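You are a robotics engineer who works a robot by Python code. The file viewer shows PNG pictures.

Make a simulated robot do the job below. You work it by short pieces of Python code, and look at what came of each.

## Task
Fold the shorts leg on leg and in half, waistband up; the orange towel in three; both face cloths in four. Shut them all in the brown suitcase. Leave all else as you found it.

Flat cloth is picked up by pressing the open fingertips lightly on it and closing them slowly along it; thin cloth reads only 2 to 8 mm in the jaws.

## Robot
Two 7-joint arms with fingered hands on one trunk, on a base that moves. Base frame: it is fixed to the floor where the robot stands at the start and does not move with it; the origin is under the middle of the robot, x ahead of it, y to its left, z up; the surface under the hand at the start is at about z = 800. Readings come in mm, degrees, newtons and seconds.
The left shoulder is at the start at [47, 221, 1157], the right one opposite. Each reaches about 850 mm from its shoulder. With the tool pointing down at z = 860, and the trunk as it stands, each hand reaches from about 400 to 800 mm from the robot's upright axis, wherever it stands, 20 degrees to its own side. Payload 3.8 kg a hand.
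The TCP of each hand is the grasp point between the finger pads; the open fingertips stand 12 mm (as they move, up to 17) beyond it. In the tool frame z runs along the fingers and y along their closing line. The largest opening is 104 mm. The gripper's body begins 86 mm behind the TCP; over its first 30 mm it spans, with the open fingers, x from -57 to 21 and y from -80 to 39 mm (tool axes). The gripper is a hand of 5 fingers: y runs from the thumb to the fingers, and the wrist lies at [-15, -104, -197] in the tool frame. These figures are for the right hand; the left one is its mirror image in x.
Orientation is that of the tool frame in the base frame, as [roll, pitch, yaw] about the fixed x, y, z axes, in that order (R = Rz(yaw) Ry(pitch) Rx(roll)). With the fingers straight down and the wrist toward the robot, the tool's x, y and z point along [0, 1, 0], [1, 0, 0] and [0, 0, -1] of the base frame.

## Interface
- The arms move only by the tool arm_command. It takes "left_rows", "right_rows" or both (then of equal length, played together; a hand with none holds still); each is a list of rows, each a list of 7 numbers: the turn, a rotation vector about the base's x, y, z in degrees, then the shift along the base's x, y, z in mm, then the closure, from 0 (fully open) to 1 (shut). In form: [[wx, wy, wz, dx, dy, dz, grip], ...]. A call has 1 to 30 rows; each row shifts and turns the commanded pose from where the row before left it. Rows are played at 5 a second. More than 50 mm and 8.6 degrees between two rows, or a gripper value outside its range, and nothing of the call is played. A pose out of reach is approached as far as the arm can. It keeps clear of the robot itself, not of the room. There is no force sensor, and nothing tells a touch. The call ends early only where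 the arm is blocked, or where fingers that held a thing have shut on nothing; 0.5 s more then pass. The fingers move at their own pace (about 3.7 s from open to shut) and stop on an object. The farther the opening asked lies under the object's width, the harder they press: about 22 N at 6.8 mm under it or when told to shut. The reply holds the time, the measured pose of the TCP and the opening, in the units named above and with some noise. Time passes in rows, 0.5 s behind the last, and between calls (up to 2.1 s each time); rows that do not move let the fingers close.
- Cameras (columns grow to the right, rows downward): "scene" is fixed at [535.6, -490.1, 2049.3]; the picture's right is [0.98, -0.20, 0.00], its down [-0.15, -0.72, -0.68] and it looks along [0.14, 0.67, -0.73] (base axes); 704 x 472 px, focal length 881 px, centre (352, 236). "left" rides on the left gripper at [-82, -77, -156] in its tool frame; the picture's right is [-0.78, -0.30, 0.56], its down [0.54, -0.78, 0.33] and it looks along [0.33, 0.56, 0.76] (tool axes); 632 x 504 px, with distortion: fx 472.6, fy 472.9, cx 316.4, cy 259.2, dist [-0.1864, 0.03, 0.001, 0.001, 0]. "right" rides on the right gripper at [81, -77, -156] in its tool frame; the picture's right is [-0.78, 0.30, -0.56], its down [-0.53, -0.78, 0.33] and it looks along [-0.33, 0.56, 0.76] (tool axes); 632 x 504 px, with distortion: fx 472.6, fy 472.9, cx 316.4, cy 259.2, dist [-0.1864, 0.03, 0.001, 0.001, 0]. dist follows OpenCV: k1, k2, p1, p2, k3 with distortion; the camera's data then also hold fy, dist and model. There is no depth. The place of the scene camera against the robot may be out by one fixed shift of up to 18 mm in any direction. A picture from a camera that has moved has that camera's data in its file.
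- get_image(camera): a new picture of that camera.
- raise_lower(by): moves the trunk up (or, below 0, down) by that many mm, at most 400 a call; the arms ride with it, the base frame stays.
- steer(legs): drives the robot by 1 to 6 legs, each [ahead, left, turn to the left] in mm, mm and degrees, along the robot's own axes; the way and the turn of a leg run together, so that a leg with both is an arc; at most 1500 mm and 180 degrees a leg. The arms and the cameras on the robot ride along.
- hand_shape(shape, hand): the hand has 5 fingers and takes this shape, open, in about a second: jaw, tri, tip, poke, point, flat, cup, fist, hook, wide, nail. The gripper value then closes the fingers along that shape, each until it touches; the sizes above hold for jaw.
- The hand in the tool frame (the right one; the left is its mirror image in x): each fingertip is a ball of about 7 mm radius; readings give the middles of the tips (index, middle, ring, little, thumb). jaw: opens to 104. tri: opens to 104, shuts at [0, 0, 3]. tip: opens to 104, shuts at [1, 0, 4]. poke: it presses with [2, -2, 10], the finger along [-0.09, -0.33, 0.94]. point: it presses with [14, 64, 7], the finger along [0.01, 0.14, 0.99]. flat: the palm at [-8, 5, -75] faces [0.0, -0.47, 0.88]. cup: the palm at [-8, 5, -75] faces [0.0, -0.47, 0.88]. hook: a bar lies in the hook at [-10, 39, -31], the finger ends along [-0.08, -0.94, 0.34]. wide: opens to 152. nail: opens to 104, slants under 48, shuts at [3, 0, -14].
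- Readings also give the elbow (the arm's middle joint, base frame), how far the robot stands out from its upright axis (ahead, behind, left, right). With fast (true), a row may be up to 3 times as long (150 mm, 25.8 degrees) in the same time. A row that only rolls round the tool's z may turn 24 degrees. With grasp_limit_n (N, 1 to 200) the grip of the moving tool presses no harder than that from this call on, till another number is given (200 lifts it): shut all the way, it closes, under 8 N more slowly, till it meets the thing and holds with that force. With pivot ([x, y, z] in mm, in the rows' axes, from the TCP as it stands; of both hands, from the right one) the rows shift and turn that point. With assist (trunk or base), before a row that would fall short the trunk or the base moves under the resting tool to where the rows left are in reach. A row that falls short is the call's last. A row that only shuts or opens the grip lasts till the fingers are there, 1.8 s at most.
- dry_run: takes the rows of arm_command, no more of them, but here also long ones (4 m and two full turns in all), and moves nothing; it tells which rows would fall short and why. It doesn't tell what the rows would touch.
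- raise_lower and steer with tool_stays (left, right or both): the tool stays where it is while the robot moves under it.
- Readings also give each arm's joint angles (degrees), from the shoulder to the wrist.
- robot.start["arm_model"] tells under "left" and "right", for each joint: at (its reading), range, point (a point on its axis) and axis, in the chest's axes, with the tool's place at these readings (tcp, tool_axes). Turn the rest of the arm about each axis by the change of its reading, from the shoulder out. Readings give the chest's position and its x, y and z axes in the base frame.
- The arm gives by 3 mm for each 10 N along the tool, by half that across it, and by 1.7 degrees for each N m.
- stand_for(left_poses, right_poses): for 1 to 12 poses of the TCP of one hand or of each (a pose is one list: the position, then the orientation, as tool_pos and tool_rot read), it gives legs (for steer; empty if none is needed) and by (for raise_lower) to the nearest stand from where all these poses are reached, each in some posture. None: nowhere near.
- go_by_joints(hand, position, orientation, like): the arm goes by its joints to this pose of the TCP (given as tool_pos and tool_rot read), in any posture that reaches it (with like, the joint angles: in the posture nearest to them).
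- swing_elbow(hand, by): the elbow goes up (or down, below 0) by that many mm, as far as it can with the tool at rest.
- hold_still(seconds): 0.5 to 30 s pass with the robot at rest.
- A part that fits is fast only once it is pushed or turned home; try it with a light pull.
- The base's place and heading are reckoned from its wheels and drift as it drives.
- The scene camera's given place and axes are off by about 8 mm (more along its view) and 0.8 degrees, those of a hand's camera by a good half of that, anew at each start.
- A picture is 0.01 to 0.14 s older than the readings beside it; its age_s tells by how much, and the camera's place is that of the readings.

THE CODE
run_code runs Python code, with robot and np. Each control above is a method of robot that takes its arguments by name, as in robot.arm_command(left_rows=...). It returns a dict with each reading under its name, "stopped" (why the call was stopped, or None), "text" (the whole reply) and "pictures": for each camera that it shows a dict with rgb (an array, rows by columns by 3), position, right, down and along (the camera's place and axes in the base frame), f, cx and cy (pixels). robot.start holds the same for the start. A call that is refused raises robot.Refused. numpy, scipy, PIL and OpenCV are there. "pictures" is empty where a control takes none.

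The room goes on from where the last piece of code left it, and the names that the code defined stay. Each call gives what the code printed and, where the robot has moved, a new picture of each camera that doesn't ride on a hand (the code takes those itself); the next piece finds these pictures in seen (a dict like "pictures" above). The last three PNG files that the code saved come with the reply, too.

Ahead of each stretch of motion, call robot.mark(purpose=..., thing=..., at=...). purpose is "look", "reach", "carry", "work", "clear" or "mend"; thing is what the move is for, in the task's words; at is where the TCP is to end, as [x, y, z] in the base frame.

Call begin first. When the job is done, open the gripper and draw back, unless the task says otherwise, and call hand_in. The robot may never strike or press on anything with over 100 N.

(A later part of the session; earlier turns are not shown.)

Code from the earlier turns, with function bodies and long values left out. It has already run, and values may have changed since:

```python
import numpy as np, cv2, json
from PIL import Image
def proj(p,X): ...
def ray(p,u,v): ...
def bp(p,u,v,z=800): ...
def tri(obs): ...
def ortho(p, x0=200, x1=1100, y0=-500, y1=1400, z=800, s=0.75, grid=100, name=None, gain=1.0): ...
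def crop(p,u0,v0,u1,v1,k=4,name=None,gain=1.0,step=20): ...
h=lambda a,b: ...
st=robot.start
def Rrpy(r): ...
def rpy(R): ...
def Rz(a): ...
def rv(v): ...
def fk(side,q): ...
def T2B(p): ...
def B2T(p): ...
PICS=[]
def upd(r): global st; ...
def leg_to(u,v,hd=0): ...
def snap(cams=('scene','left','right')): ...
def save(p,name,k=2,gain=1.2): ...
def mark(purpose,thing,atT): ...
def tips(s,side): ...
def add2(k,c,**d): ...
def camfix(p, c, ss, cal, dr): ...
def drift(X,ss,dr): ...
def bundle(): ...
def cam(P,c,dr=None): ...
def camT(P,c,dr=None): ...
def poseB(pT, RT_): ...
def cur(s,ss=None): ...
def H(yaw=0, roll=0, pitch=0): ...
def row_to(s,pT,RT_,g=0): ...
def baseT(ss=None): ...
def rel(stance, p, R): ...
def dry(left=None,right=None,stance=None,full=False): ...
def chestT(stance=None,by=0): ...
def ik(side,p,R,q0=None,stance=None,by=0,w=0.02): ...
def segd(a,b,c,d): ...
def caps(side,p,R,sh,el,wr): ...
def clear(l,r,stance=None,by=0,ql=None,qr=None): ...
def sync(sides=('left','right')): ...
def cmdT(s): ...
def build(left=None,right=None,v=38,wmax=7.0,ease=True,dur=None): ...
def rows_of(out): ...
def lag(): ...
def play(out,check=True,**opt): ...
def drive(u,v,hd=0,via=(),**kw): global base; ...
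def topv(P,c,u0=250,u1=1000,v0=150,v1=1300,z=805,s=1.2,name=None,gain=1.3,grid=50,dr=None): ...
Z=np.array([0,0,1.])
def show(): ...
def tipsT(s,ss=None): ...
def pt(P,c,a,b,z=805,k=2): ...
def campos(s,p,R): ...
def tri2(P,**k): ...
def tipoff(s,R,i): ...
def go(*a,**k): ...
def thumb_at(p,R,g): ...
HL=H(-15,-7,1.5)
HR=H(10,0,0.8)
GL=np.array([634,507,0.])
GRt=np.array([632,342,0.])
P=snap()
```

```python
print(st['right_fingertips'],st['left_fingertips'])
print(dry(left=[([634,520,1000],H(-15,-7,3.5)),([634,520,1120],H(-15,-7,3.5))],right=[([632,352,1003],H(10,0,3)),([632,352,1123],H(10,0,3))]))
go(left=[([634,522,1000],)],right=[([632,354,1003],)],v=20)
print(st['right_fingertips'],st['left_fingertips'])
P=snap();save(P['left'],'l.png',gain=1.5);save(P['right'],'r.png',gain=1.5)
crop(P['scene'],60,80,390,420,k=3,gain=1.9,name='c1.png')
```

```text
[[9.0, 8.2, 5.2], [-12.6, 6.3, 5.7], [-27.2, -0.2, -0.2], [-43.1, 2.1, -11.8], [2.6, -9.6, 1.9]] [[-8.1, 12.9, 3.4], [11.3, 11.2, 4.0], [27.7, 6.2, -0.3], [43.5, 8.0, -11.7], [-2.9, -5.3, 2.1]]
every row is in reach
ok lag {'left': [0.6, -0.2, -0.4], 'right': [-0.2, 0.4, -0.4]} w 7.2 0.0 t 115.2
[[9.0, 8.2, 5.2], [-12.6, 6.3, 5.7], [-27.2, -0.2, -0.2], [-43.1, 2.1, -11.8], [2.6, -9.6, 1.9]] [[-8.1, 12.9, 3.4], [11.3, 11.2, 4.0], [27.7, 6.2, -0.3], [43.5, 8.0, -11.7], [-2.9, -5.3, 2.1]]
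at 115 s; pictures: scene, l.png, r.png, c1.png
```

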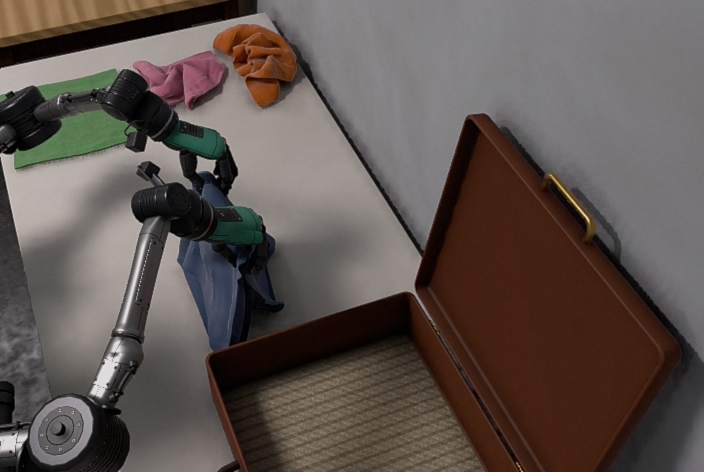

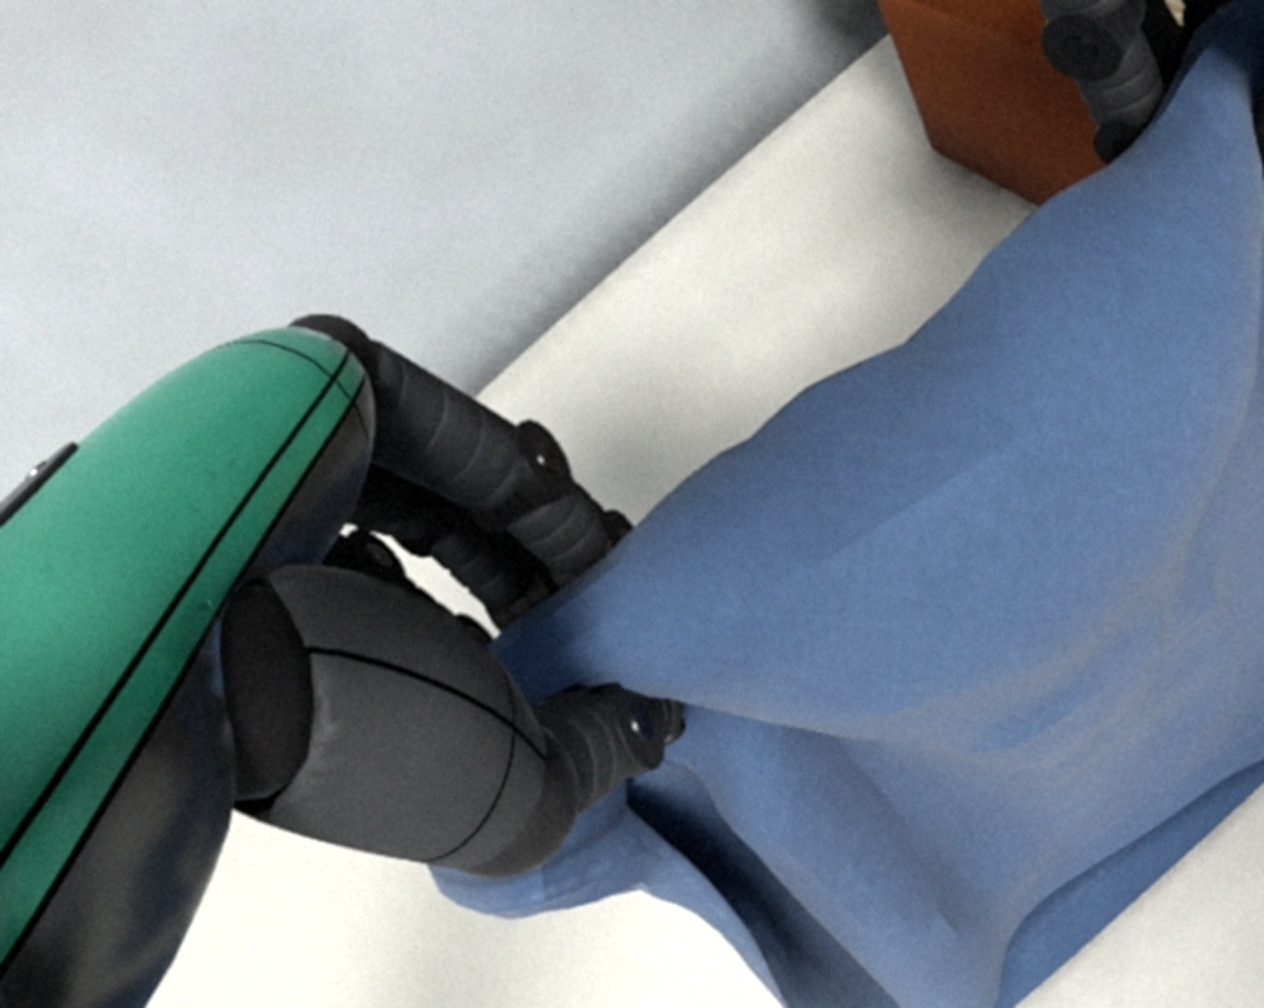

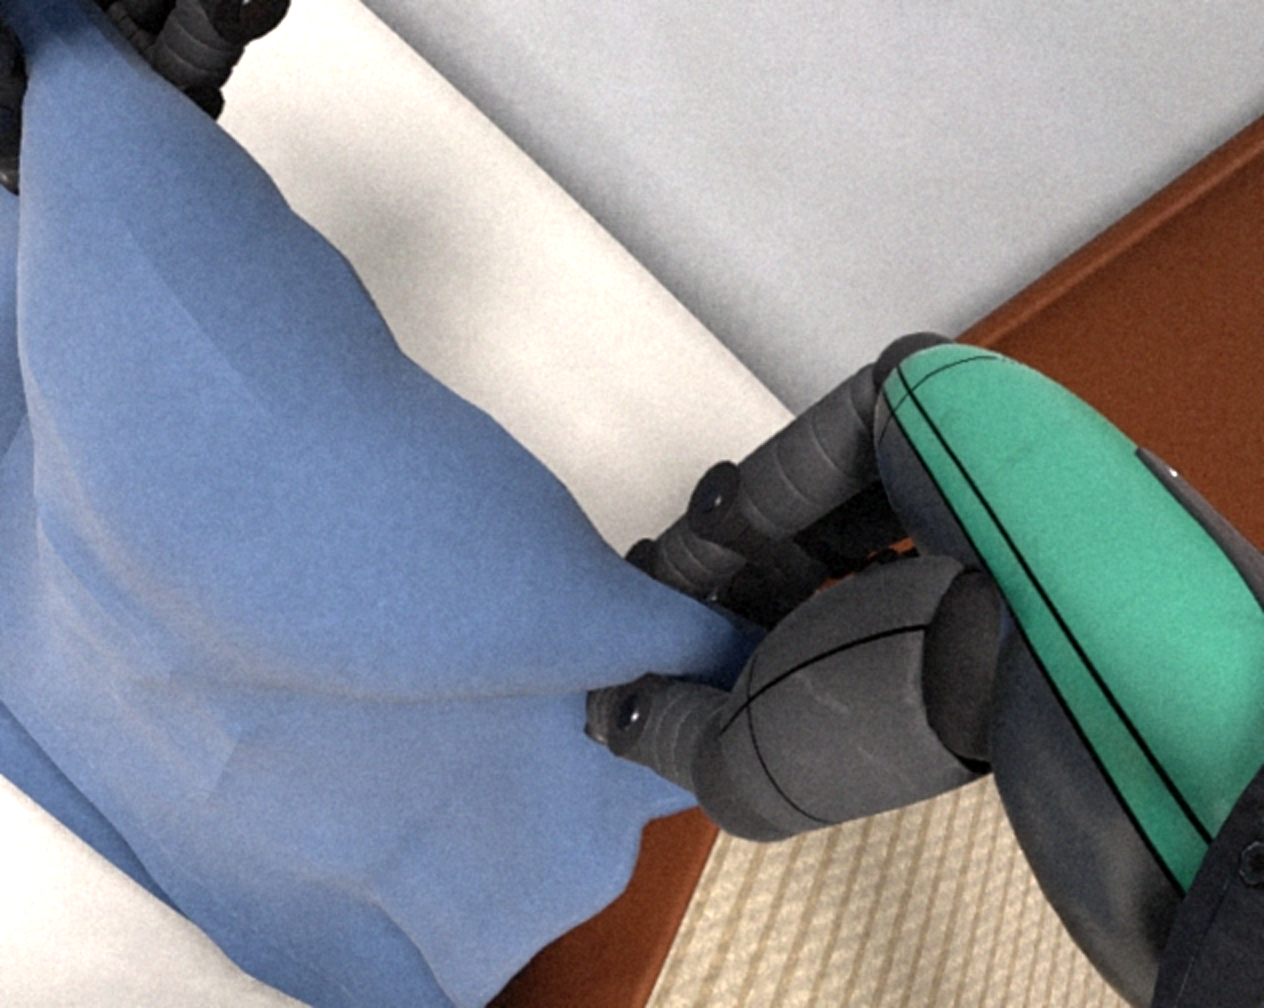

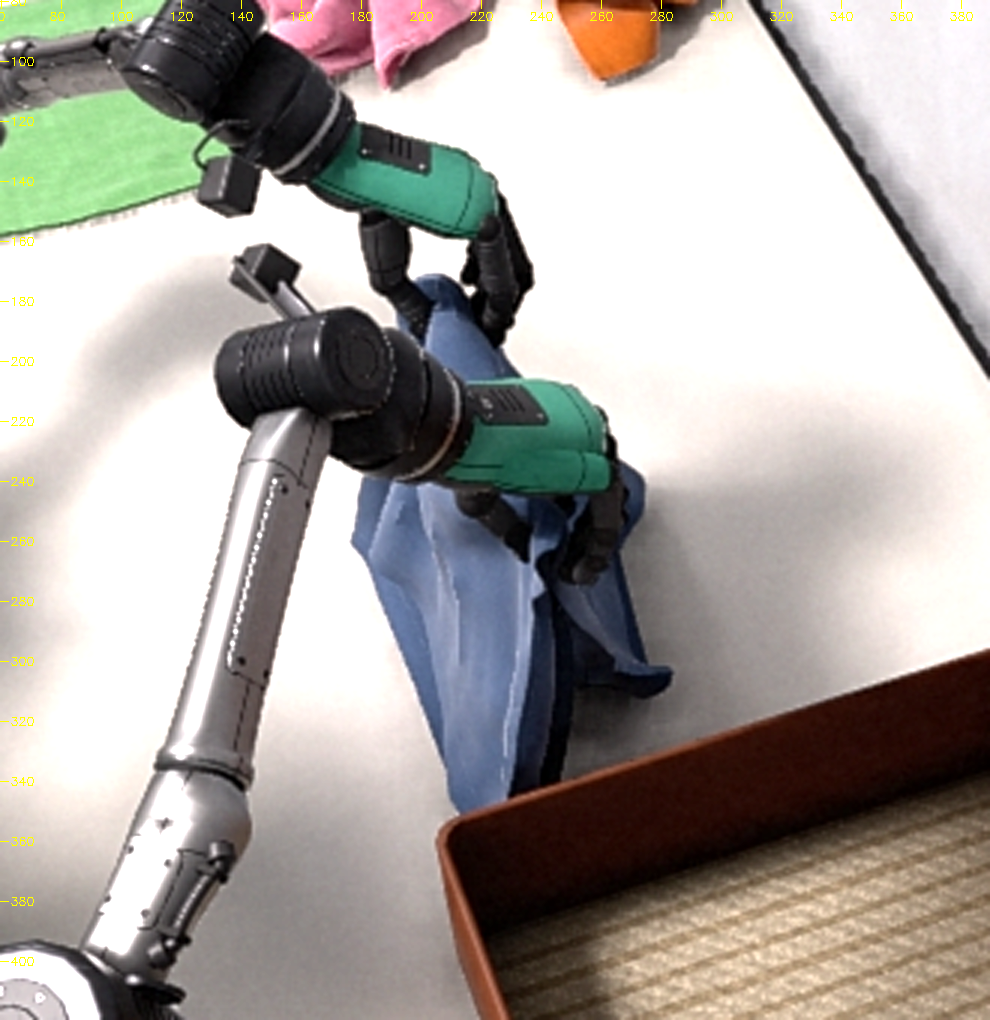

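```python
go(left=[([640,522,1130],)],right=[([638,354,1133],)],v=24)
print(st['right_fingertips'],st['left_fingertips'])
P=snap();save(P['left'],'l.png',gain=1.5);save(P['right'],'r.png',gain=1.5)
crop(P['scene'],120,60,340,380,k=4,gain=2.0,name='c1.png')
```

```text
ok lag {'left': [1.1, -0.3, -0.2], 'right': [-0.5, 0.1, -0.4]} w 7.2 0.0 t 117.3
[[9.0, 8.2, 5.2], [-11.6, 7.1, 4.9], [-27.2, -0.2, -0.2], [-43.1, 2.1, -11.8], [2.6, -9.6, 1.9]] [[-8.1, 12.9, 3.4], [11.3, 11.2, 4.0], [27.7, 6.2, -0.3], [43.5, 8.0, -11.7], [-2.9, -5.3, 2.1]]
at 117 s; pictures: scene, l.png, r.png, c1.png
```

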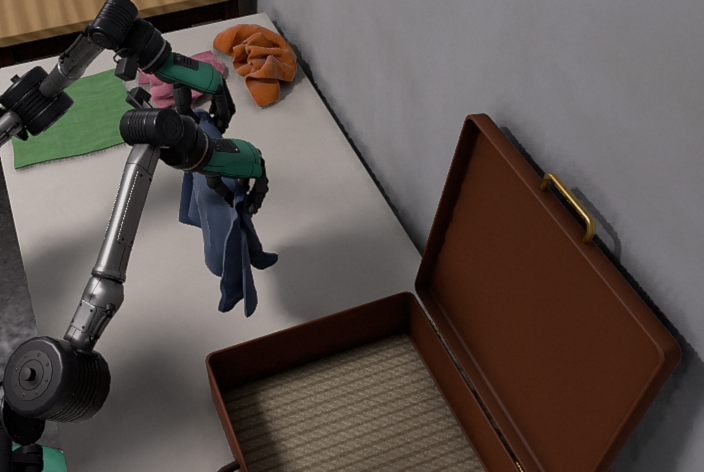

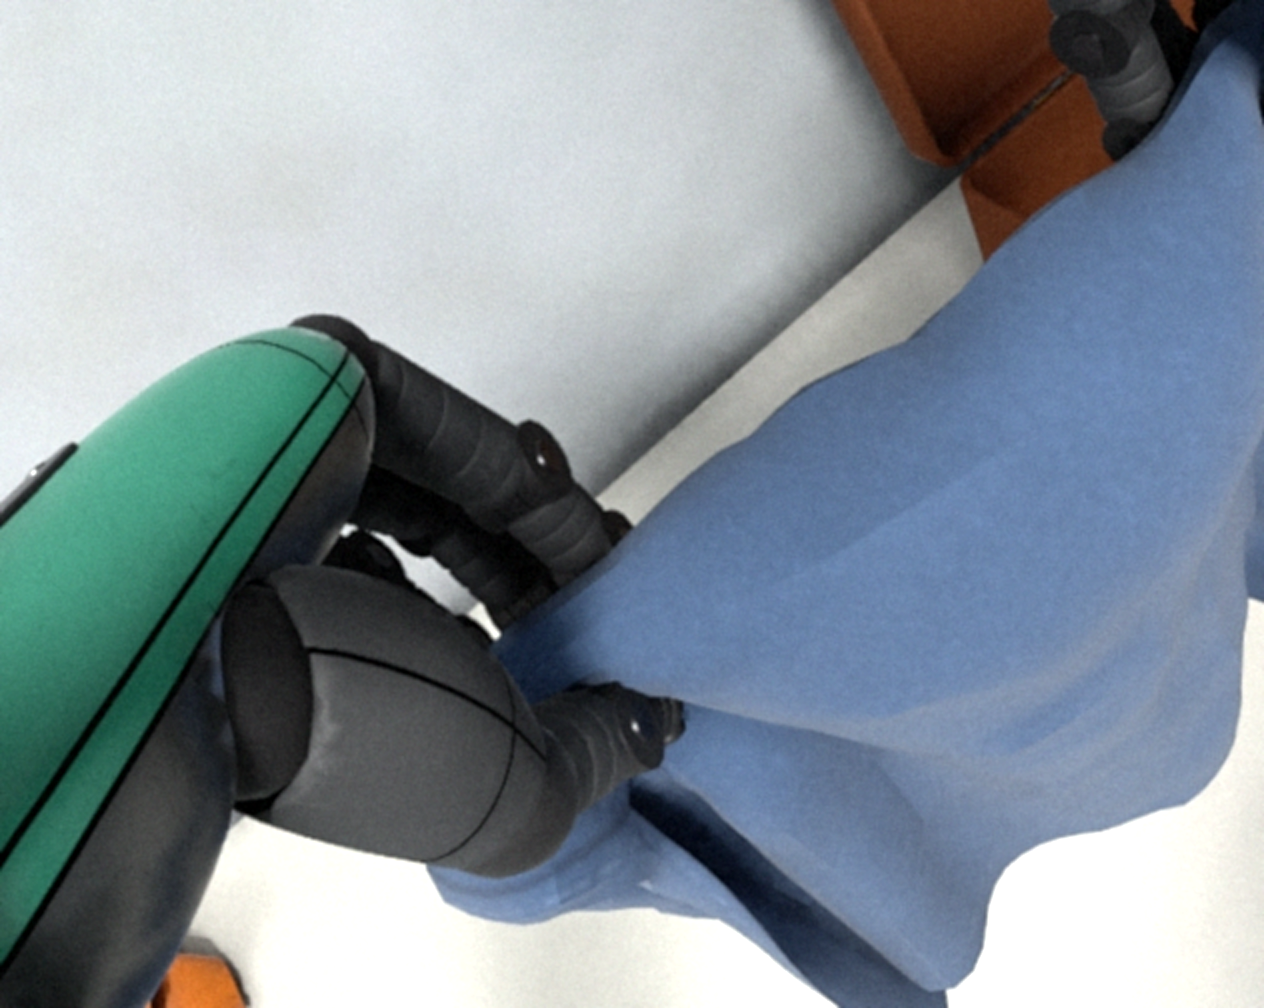

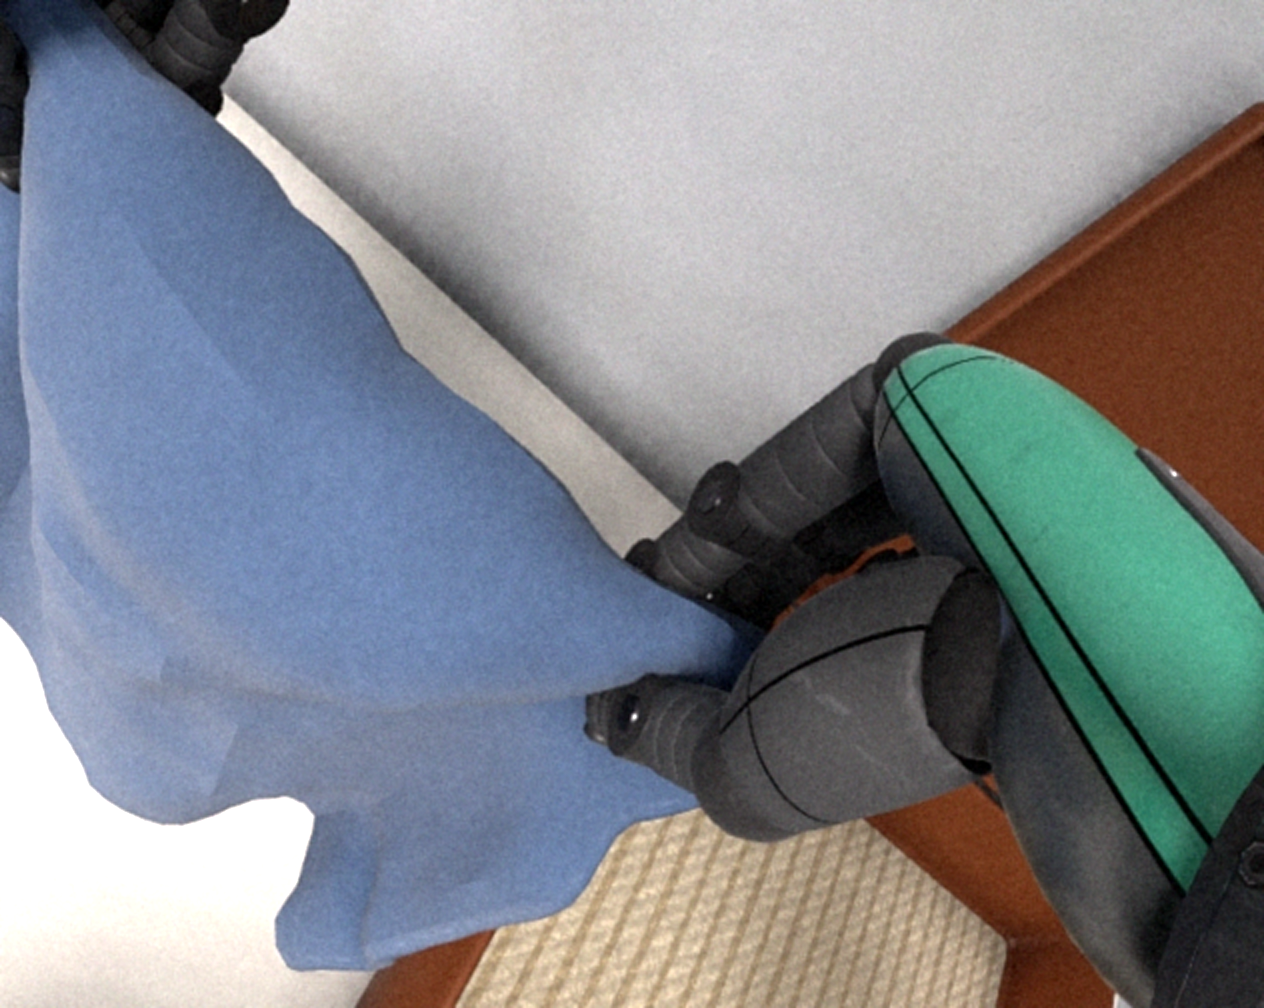

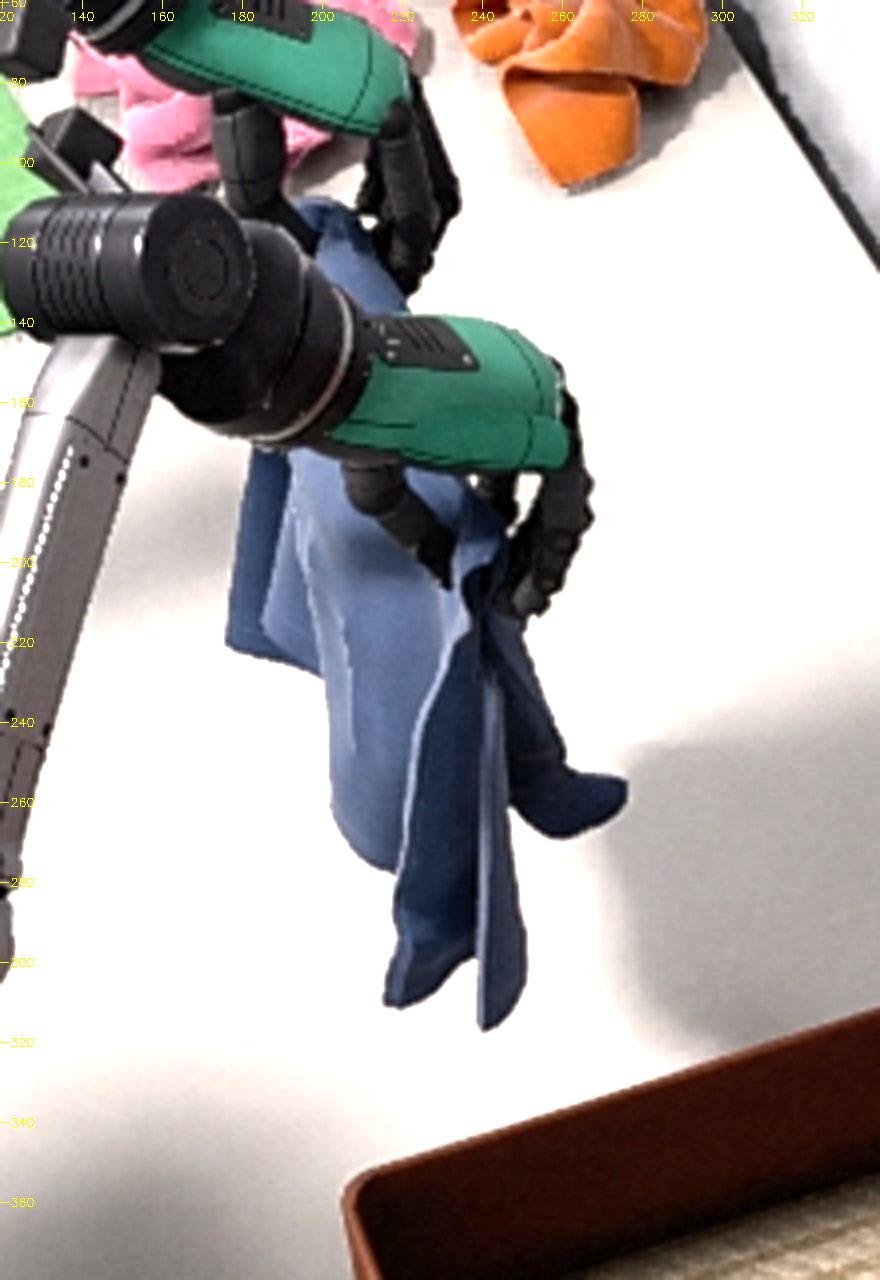

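```python
Sx=camT(P,'scene')
for px in[(240,317),(217,311),(276,255),(177,221)]:
    print(px,[bp(Sx,*px,z).round() for z in(900,925,950)])
mark('carry','shorts',[645,69,870])
go(left=[([655,522,1150],H(-15,-7,12))],right=[([653,354,1153],H(10,0,12))],v=20)
drive(24,-62,-2.5)
show()
P=snap();save(P['left'],'l.png',gain=1.5);save(P['right'],'r.png',gain=1.5);save(P['scene'],'s.png',gain=1.5)
```

```text
(240, 317) [array([616., 318., 900.]), array([611., 299., 925.]), array([607., 279., 950.])]
(217, 311) [array([584., 345., 900.]), array([581., 325., 925.]), array([577., 304., 950.])]
(276, 255) [array([716., 427., 900.]), array([710., 405., 925.]), array([703., 383., 950.])]
(177, 221) [array([578., 574., 900.]), array([574., 548., 925.]), array([571., 523., 950.])]
ok lag {'left': [1.1, -0.2, 0.1], 'right': [-0.2, 0.4, -0.2]} w 7.2 0.0 t 119.1
legs [[46.4, -485.6, 5.7]] base [ 22.3 -67.2  -2.9] t 122.4
left T [ 645.4   84.9 1150.4] rpyT [167.8   6.9  80.1] w 7.2 elbowT [ 364.  318. 1079.] q [118, 42, -50, 89, 70, -94, 37]
right T [ 658.1  -81.8 1152.6] rpyT [168.1   0.  105. ] w 0.0 elbowT [ 364. -362. 1150.] q [133, 17, -72, 72, -105, 83, -142]
base [ 22.3 -67.2  -2.9] chest z 1030.0 travel [-114.0, 343.0] t 122.4
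at 123 s; pictures: scene, l.png, r.png, s.png
```

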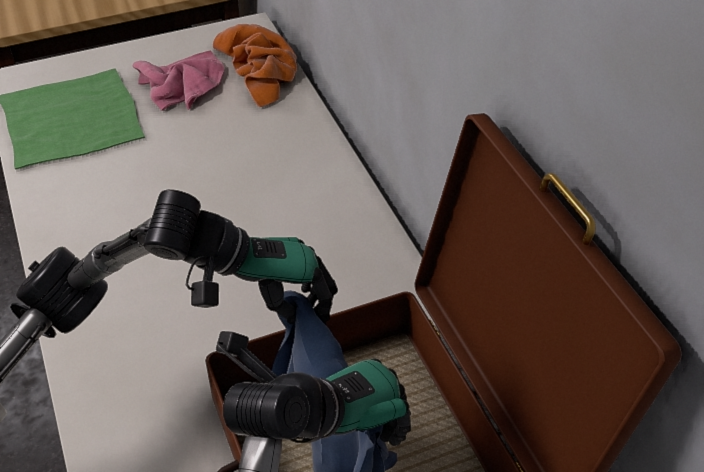

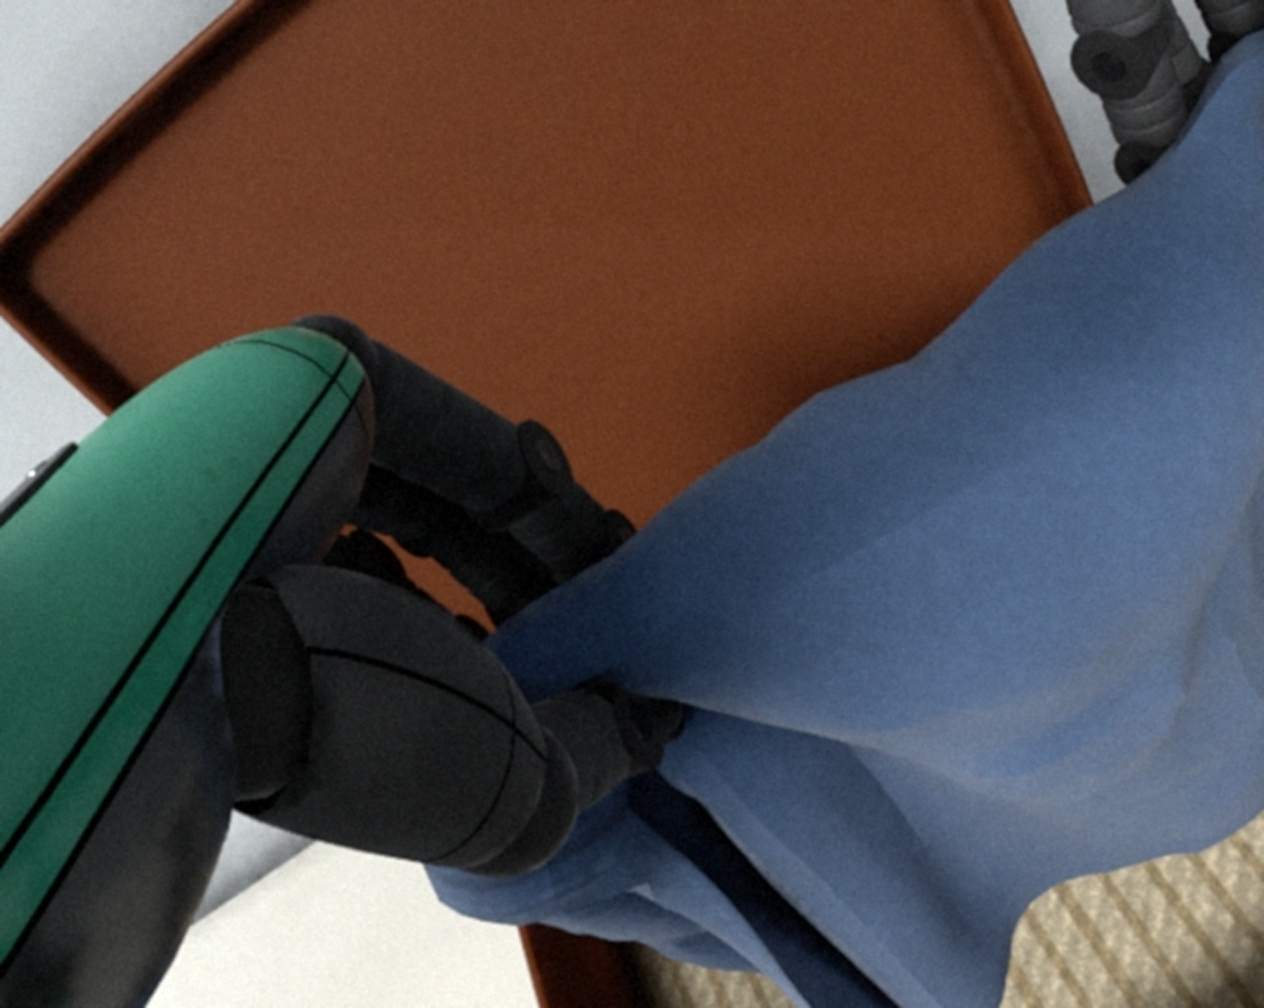

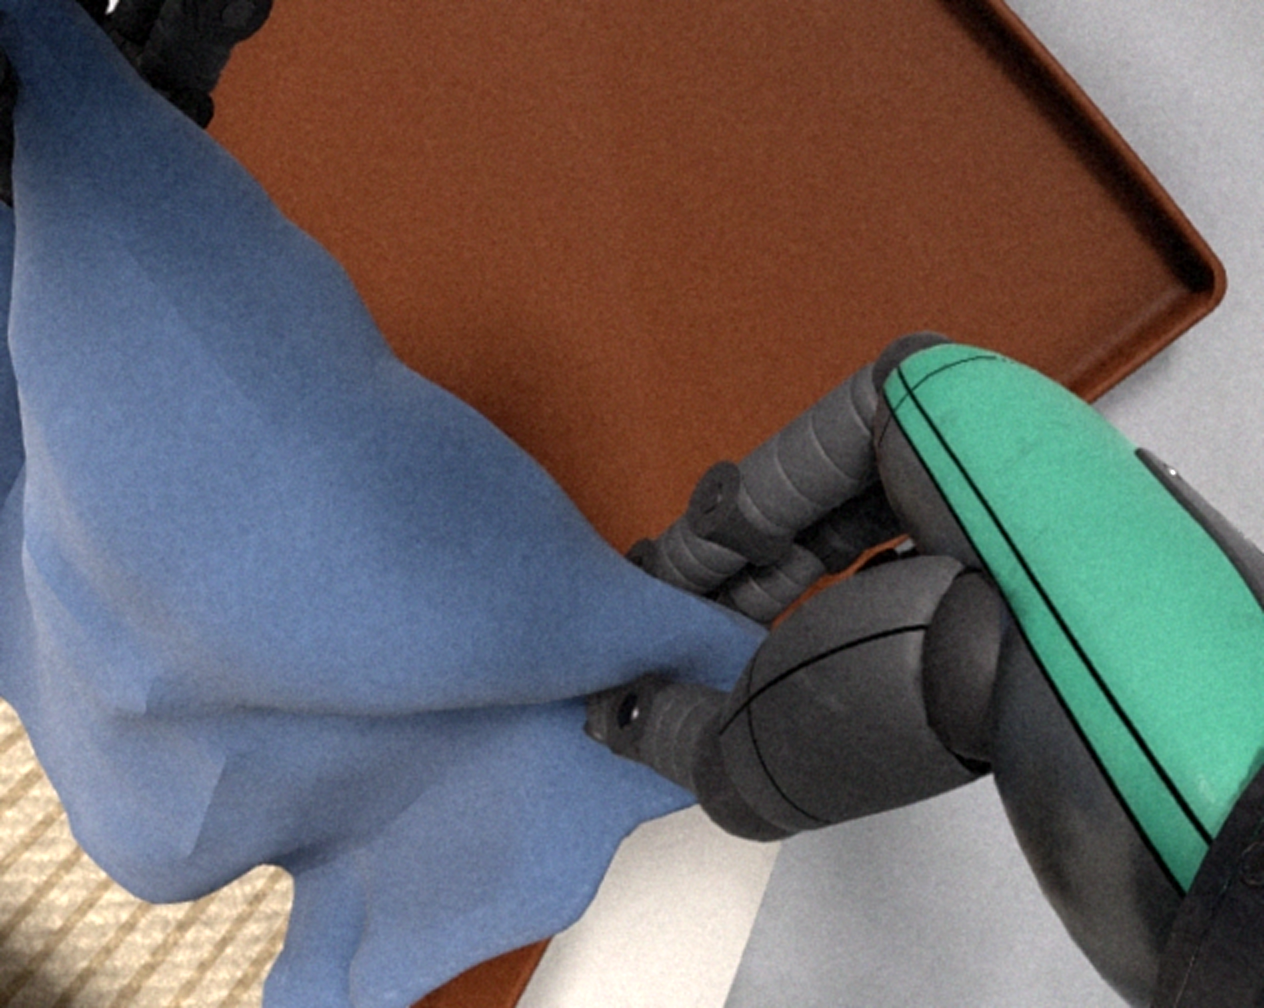

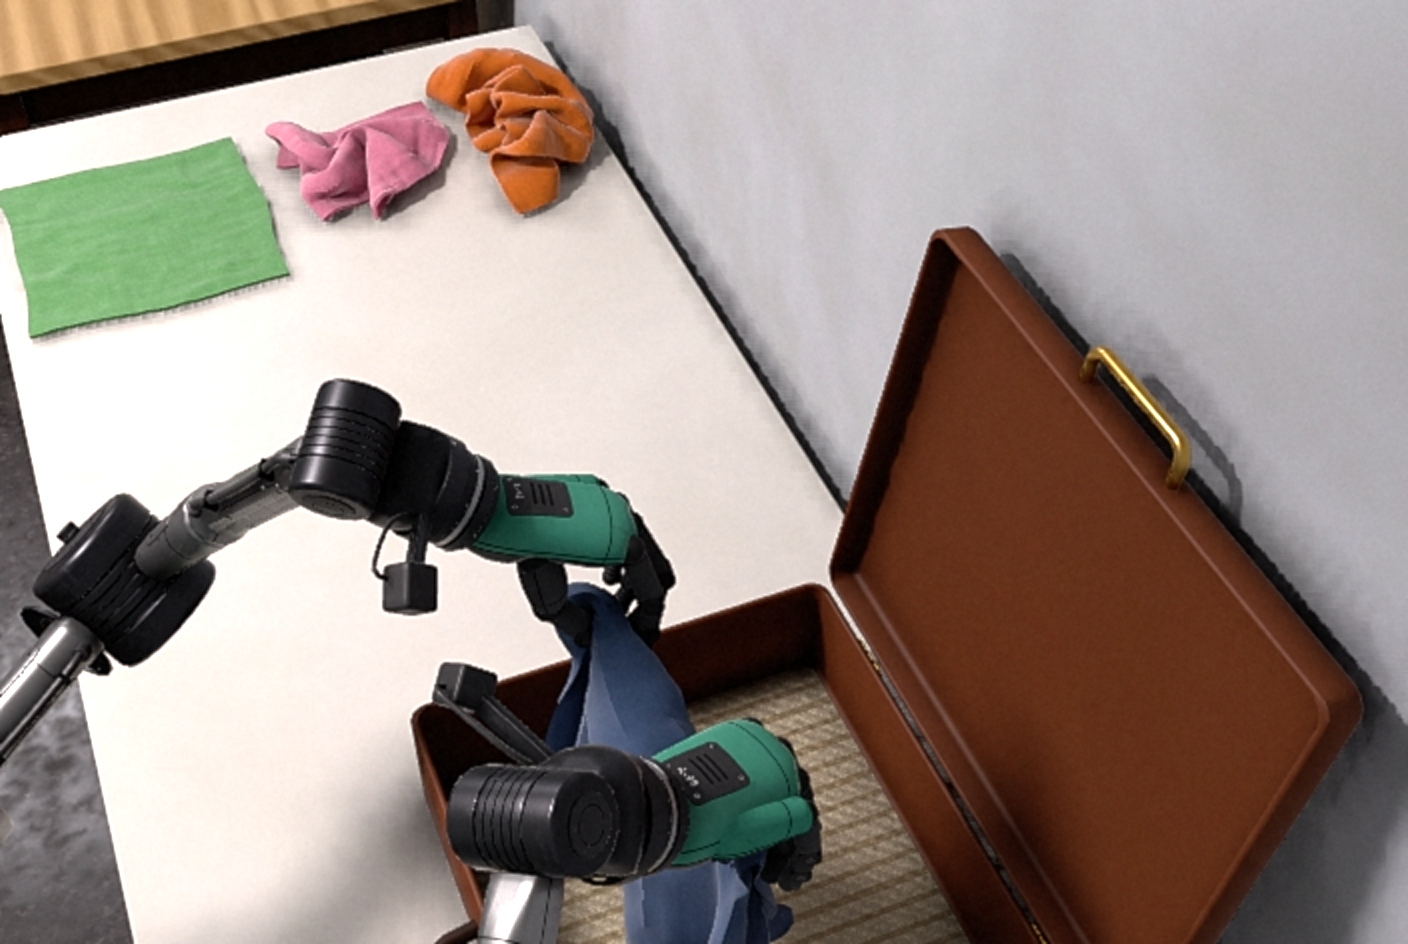

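```python
R00=camT(PICS[0],'right',np.zeros(3));L00=camT(PICS[0],'left',np.zeros(3))
print('rim far right',bp(R00,*h(432,322),899).round(),'near right',bp(R00,*h(268,890),899).round(),'right side',bp(R00,*h(352,580),899).round(),'front',bp(R00,*h(100,862),899).round(),'back',bp(R00,*h(200,205),899).round())
print('left side',bp(L00,*h(850,530),899).round(),'front',bp(L00,*h(1200,600),899).round())
print('table right',bp(R00,*h(601,393),800).round(),bp(R00,*h(490,1005),800).round())
print('floor',bp(R00,*h(364,398),811).round(),bp(R00,*h(250,760),811).round())
print('now: table right',pt(P,'right',785,840,800),pt(P,'right',722,1005,800),'back',pt(P,'left',190,925,800),pt(P,'left',320,840,800),'rim right',pt(P,'right',550,940,899),pt(P,'right',516,1005,899),'rim left',pt(P,'left',520,930,899),pt(P,'left',540,1005,899))
def overlay(P,c,segs,name,k=2,gain=1.4,dr=None,pts=()):
    q=camT(P,c,dr);im=np.clip(cv2.resize(P[c]['rgb'],None,fx=k,fy=k,interpolation=cv2.INTER_CUBIC)*float(gain),0,255).astype(np.uint8)
    for a,b in segs:
        X=np.linspace(a,b,60);uv=(proj(q,X)+0.5)*k-0.5
        for p in uv:
            if 0<=p[0]<im.shape[1] and 0<=p[1]<im.shape[0]: cv2.circle(im,(int(round(p[0])),int(round(p[1]))),1,(0,255,0),-1)
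    for X in pts:
        p=(proj(q,np.array(X,float))+0.5)*k-0.5
        if 0<=p[0]<im.shape[1] and 0<=p[1]<im.shape[0]: cv2.drawMarker(im,(int(round(p[0])),int(round(p[1]))),(255,255,0),0,14,1)
    if name: Image.fromarray(im).save(name)
    return im
overlay(P,'scene',[],'s.png',pts=list(tipsT('left'))+list(tipsT('right'))+[campos(s,*cur(s)) for s in('left','right')]);
```

```text
rim far right [ 899. -192.  899.] near right [ 544. -195.  899.] right side [ 713. -194.  899.] front [ 536. -115.  899.] back [902. -31. 899.]
left side [694. 268. 899.] front [535. 159. 899.]
table right [ 990. -369.  800.] [ 510. -373.  800.]
floor [ 880. -182.  811.] [ 618. -184.  811.]
now: table right [ 968.9 -375.1  800. ] [ 823.6 -371.8  800. ] back [992.2 650.6 800. ] [989.  487.2 800. ] rim right [ 730.8 -198.9  899. ] [ 694.7 -199.2  899. ] rim left [765.7 270.  899. ] [723.7 270.5 899. ]
at 123 s; pictures: s.png
```

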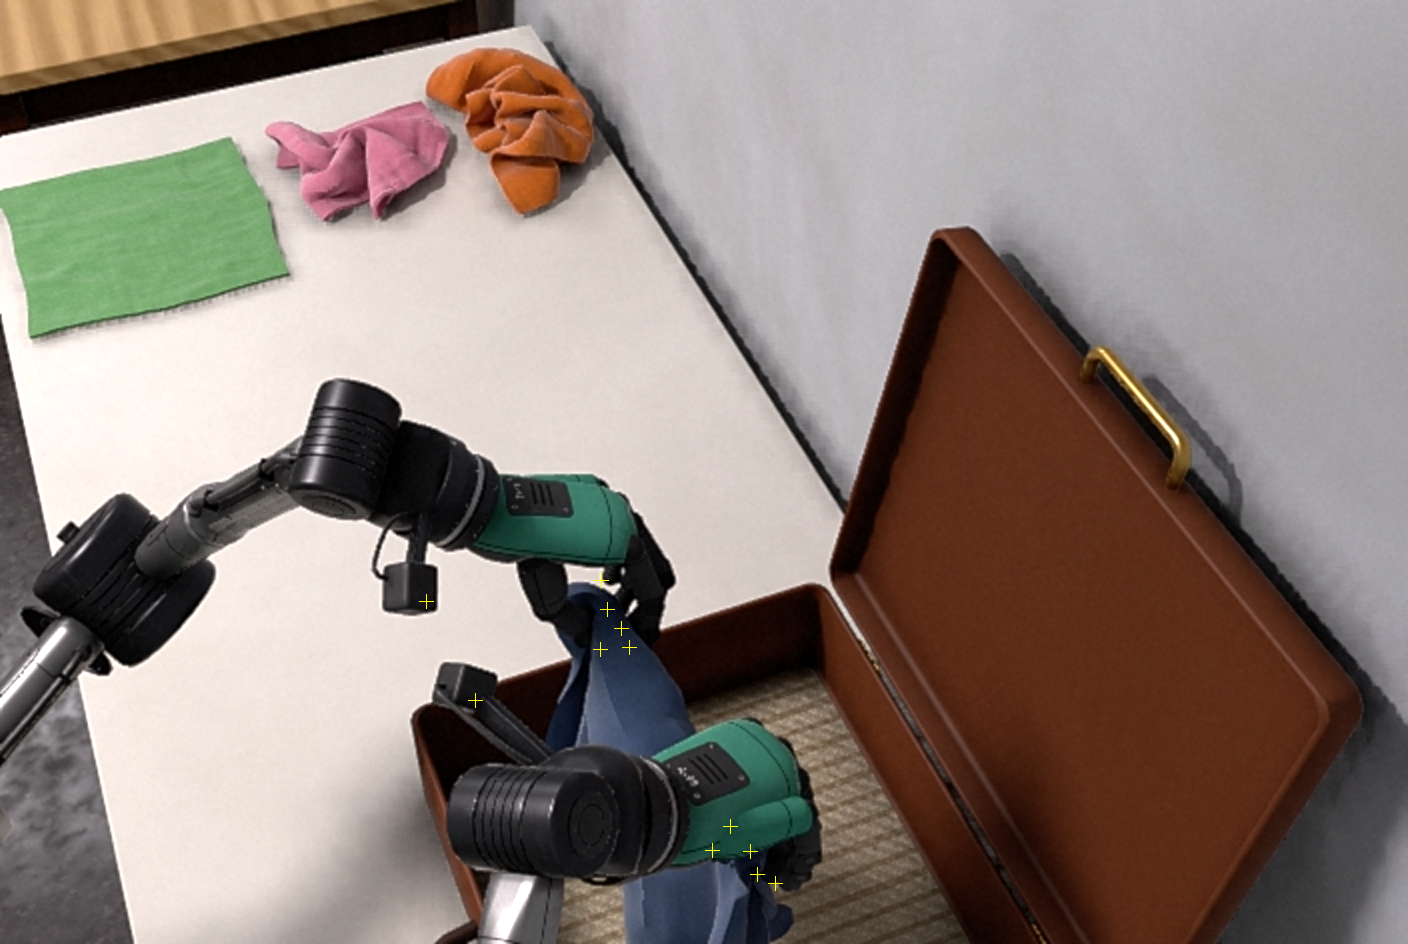

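```python
def both(pts,vl,vr,Rl,Rr,dz=2.5):
    return dict(left=[([u,vl,z],Rl(p)) for u,z,p in pts],right=[([u-1,vr,z+dz],Rr(p)) for u,z,p in pts])
RL=lambda p:H(-15,-7,p);RR=lambda p:H(10,0,p)
go(**both([(770,1125,24),(832,1075,28),(835,1035,28),(805,1005,28),(760,962,28)],84,-84,RL,RR),v=[34,28,16,18,20])
P=snap();save(P['left'],'l.png',gain=1.5);save(P['right'],'r.png',gain=1.5);crop(P['scene'],160,230,560,472,k=3,gain=1.9,name='c1.png')
```

```text
ok lag {'left': [-0.7, 1.5, -0.9], 'right': [-0.9, 0.5, 0.0]} w 7.2 0.0 t 128.0
at 128 s; pictures: scene, l.png, r.png, c1.png
```

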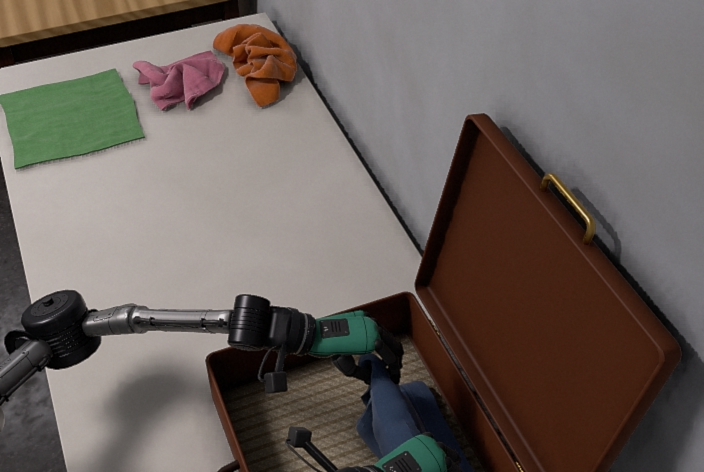

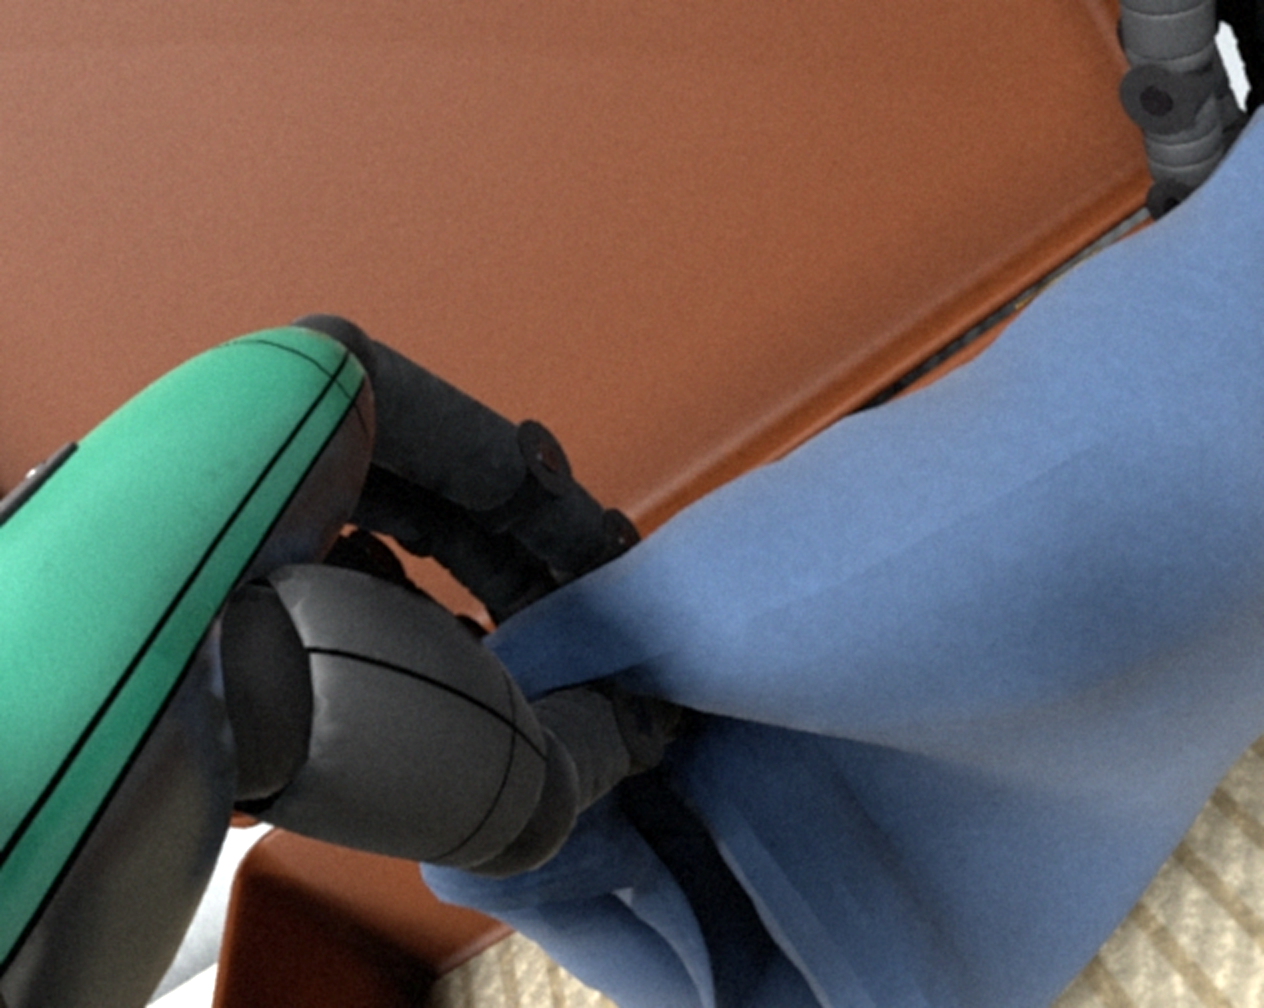

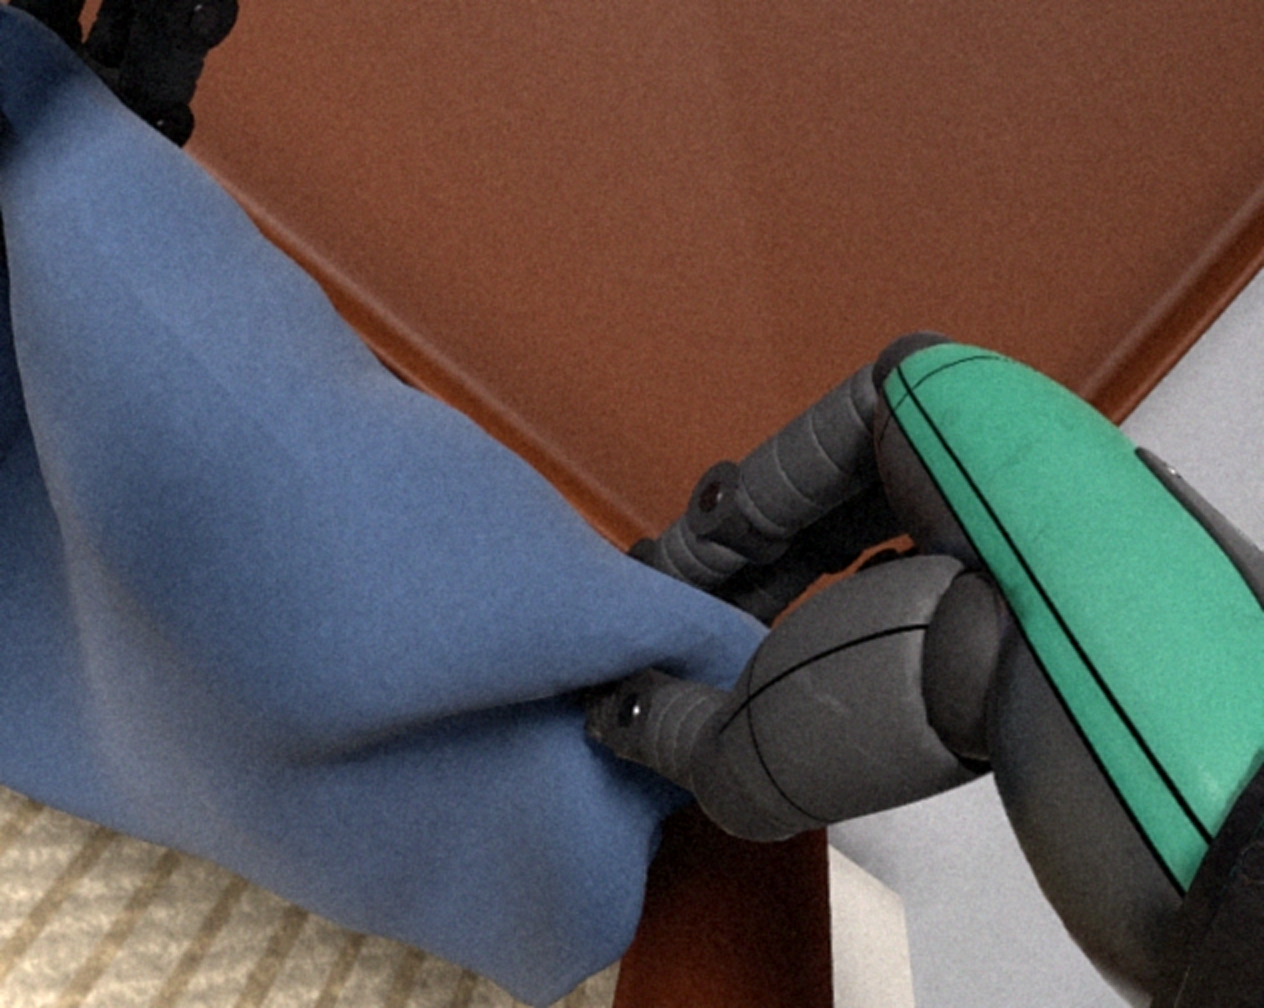

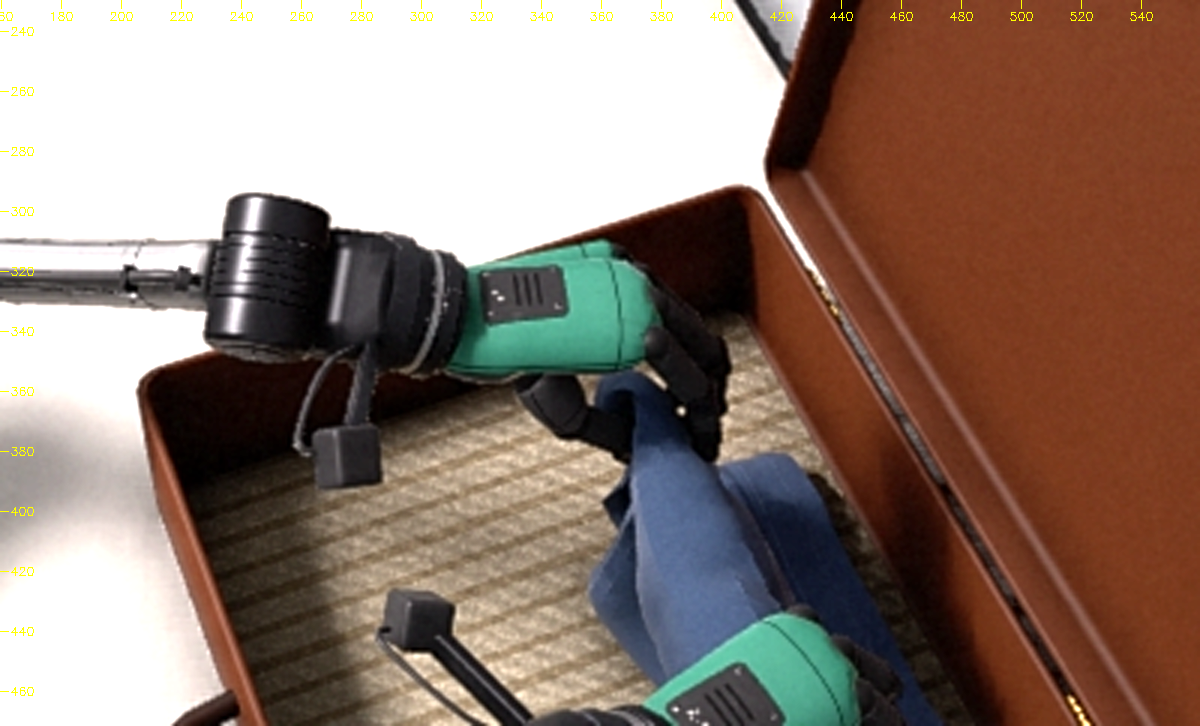

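```python
go(**both([(700,935,28),(655,898,26),(638,868,22)],84,-84,RL,RR),v=[20,20,14])
P=snap();crop(P['scene'],160,230,560,472,k=3,gain=1.9,name='c0.png')
mark('clear','shorts',[600,120,1040])
go(left=[([636,84,868],RL(18),0.6),([632,86,900],RL(10),0.4),([600,130,1040],H(-12,-3,3),0.25)],right=[([635,-84,870],RR(18),0.6),([631,-86,902],RR(10),0.4),([600,-130,1040],H(12,0,3),0.25)],dur=[7,4,5])
P=snap();save(P['left'],'l.png',gain=1.5);save(P['right'],'r.png',gain=1.5)
```

```text
ok lag {'left': [-0.3, 1.6, -0.3], 'right': [-0.2, 1.0, 0.2]} w 6.8 0.0 t 131.0
ok lag {'left': [-0.5, 0.8, -0.4], 'right': [-0.1, 0.5, 0.0]} w 79.0 76.4 t 135.1
at 135 s; pictures: scene, c0.png, l.png, r.png
```

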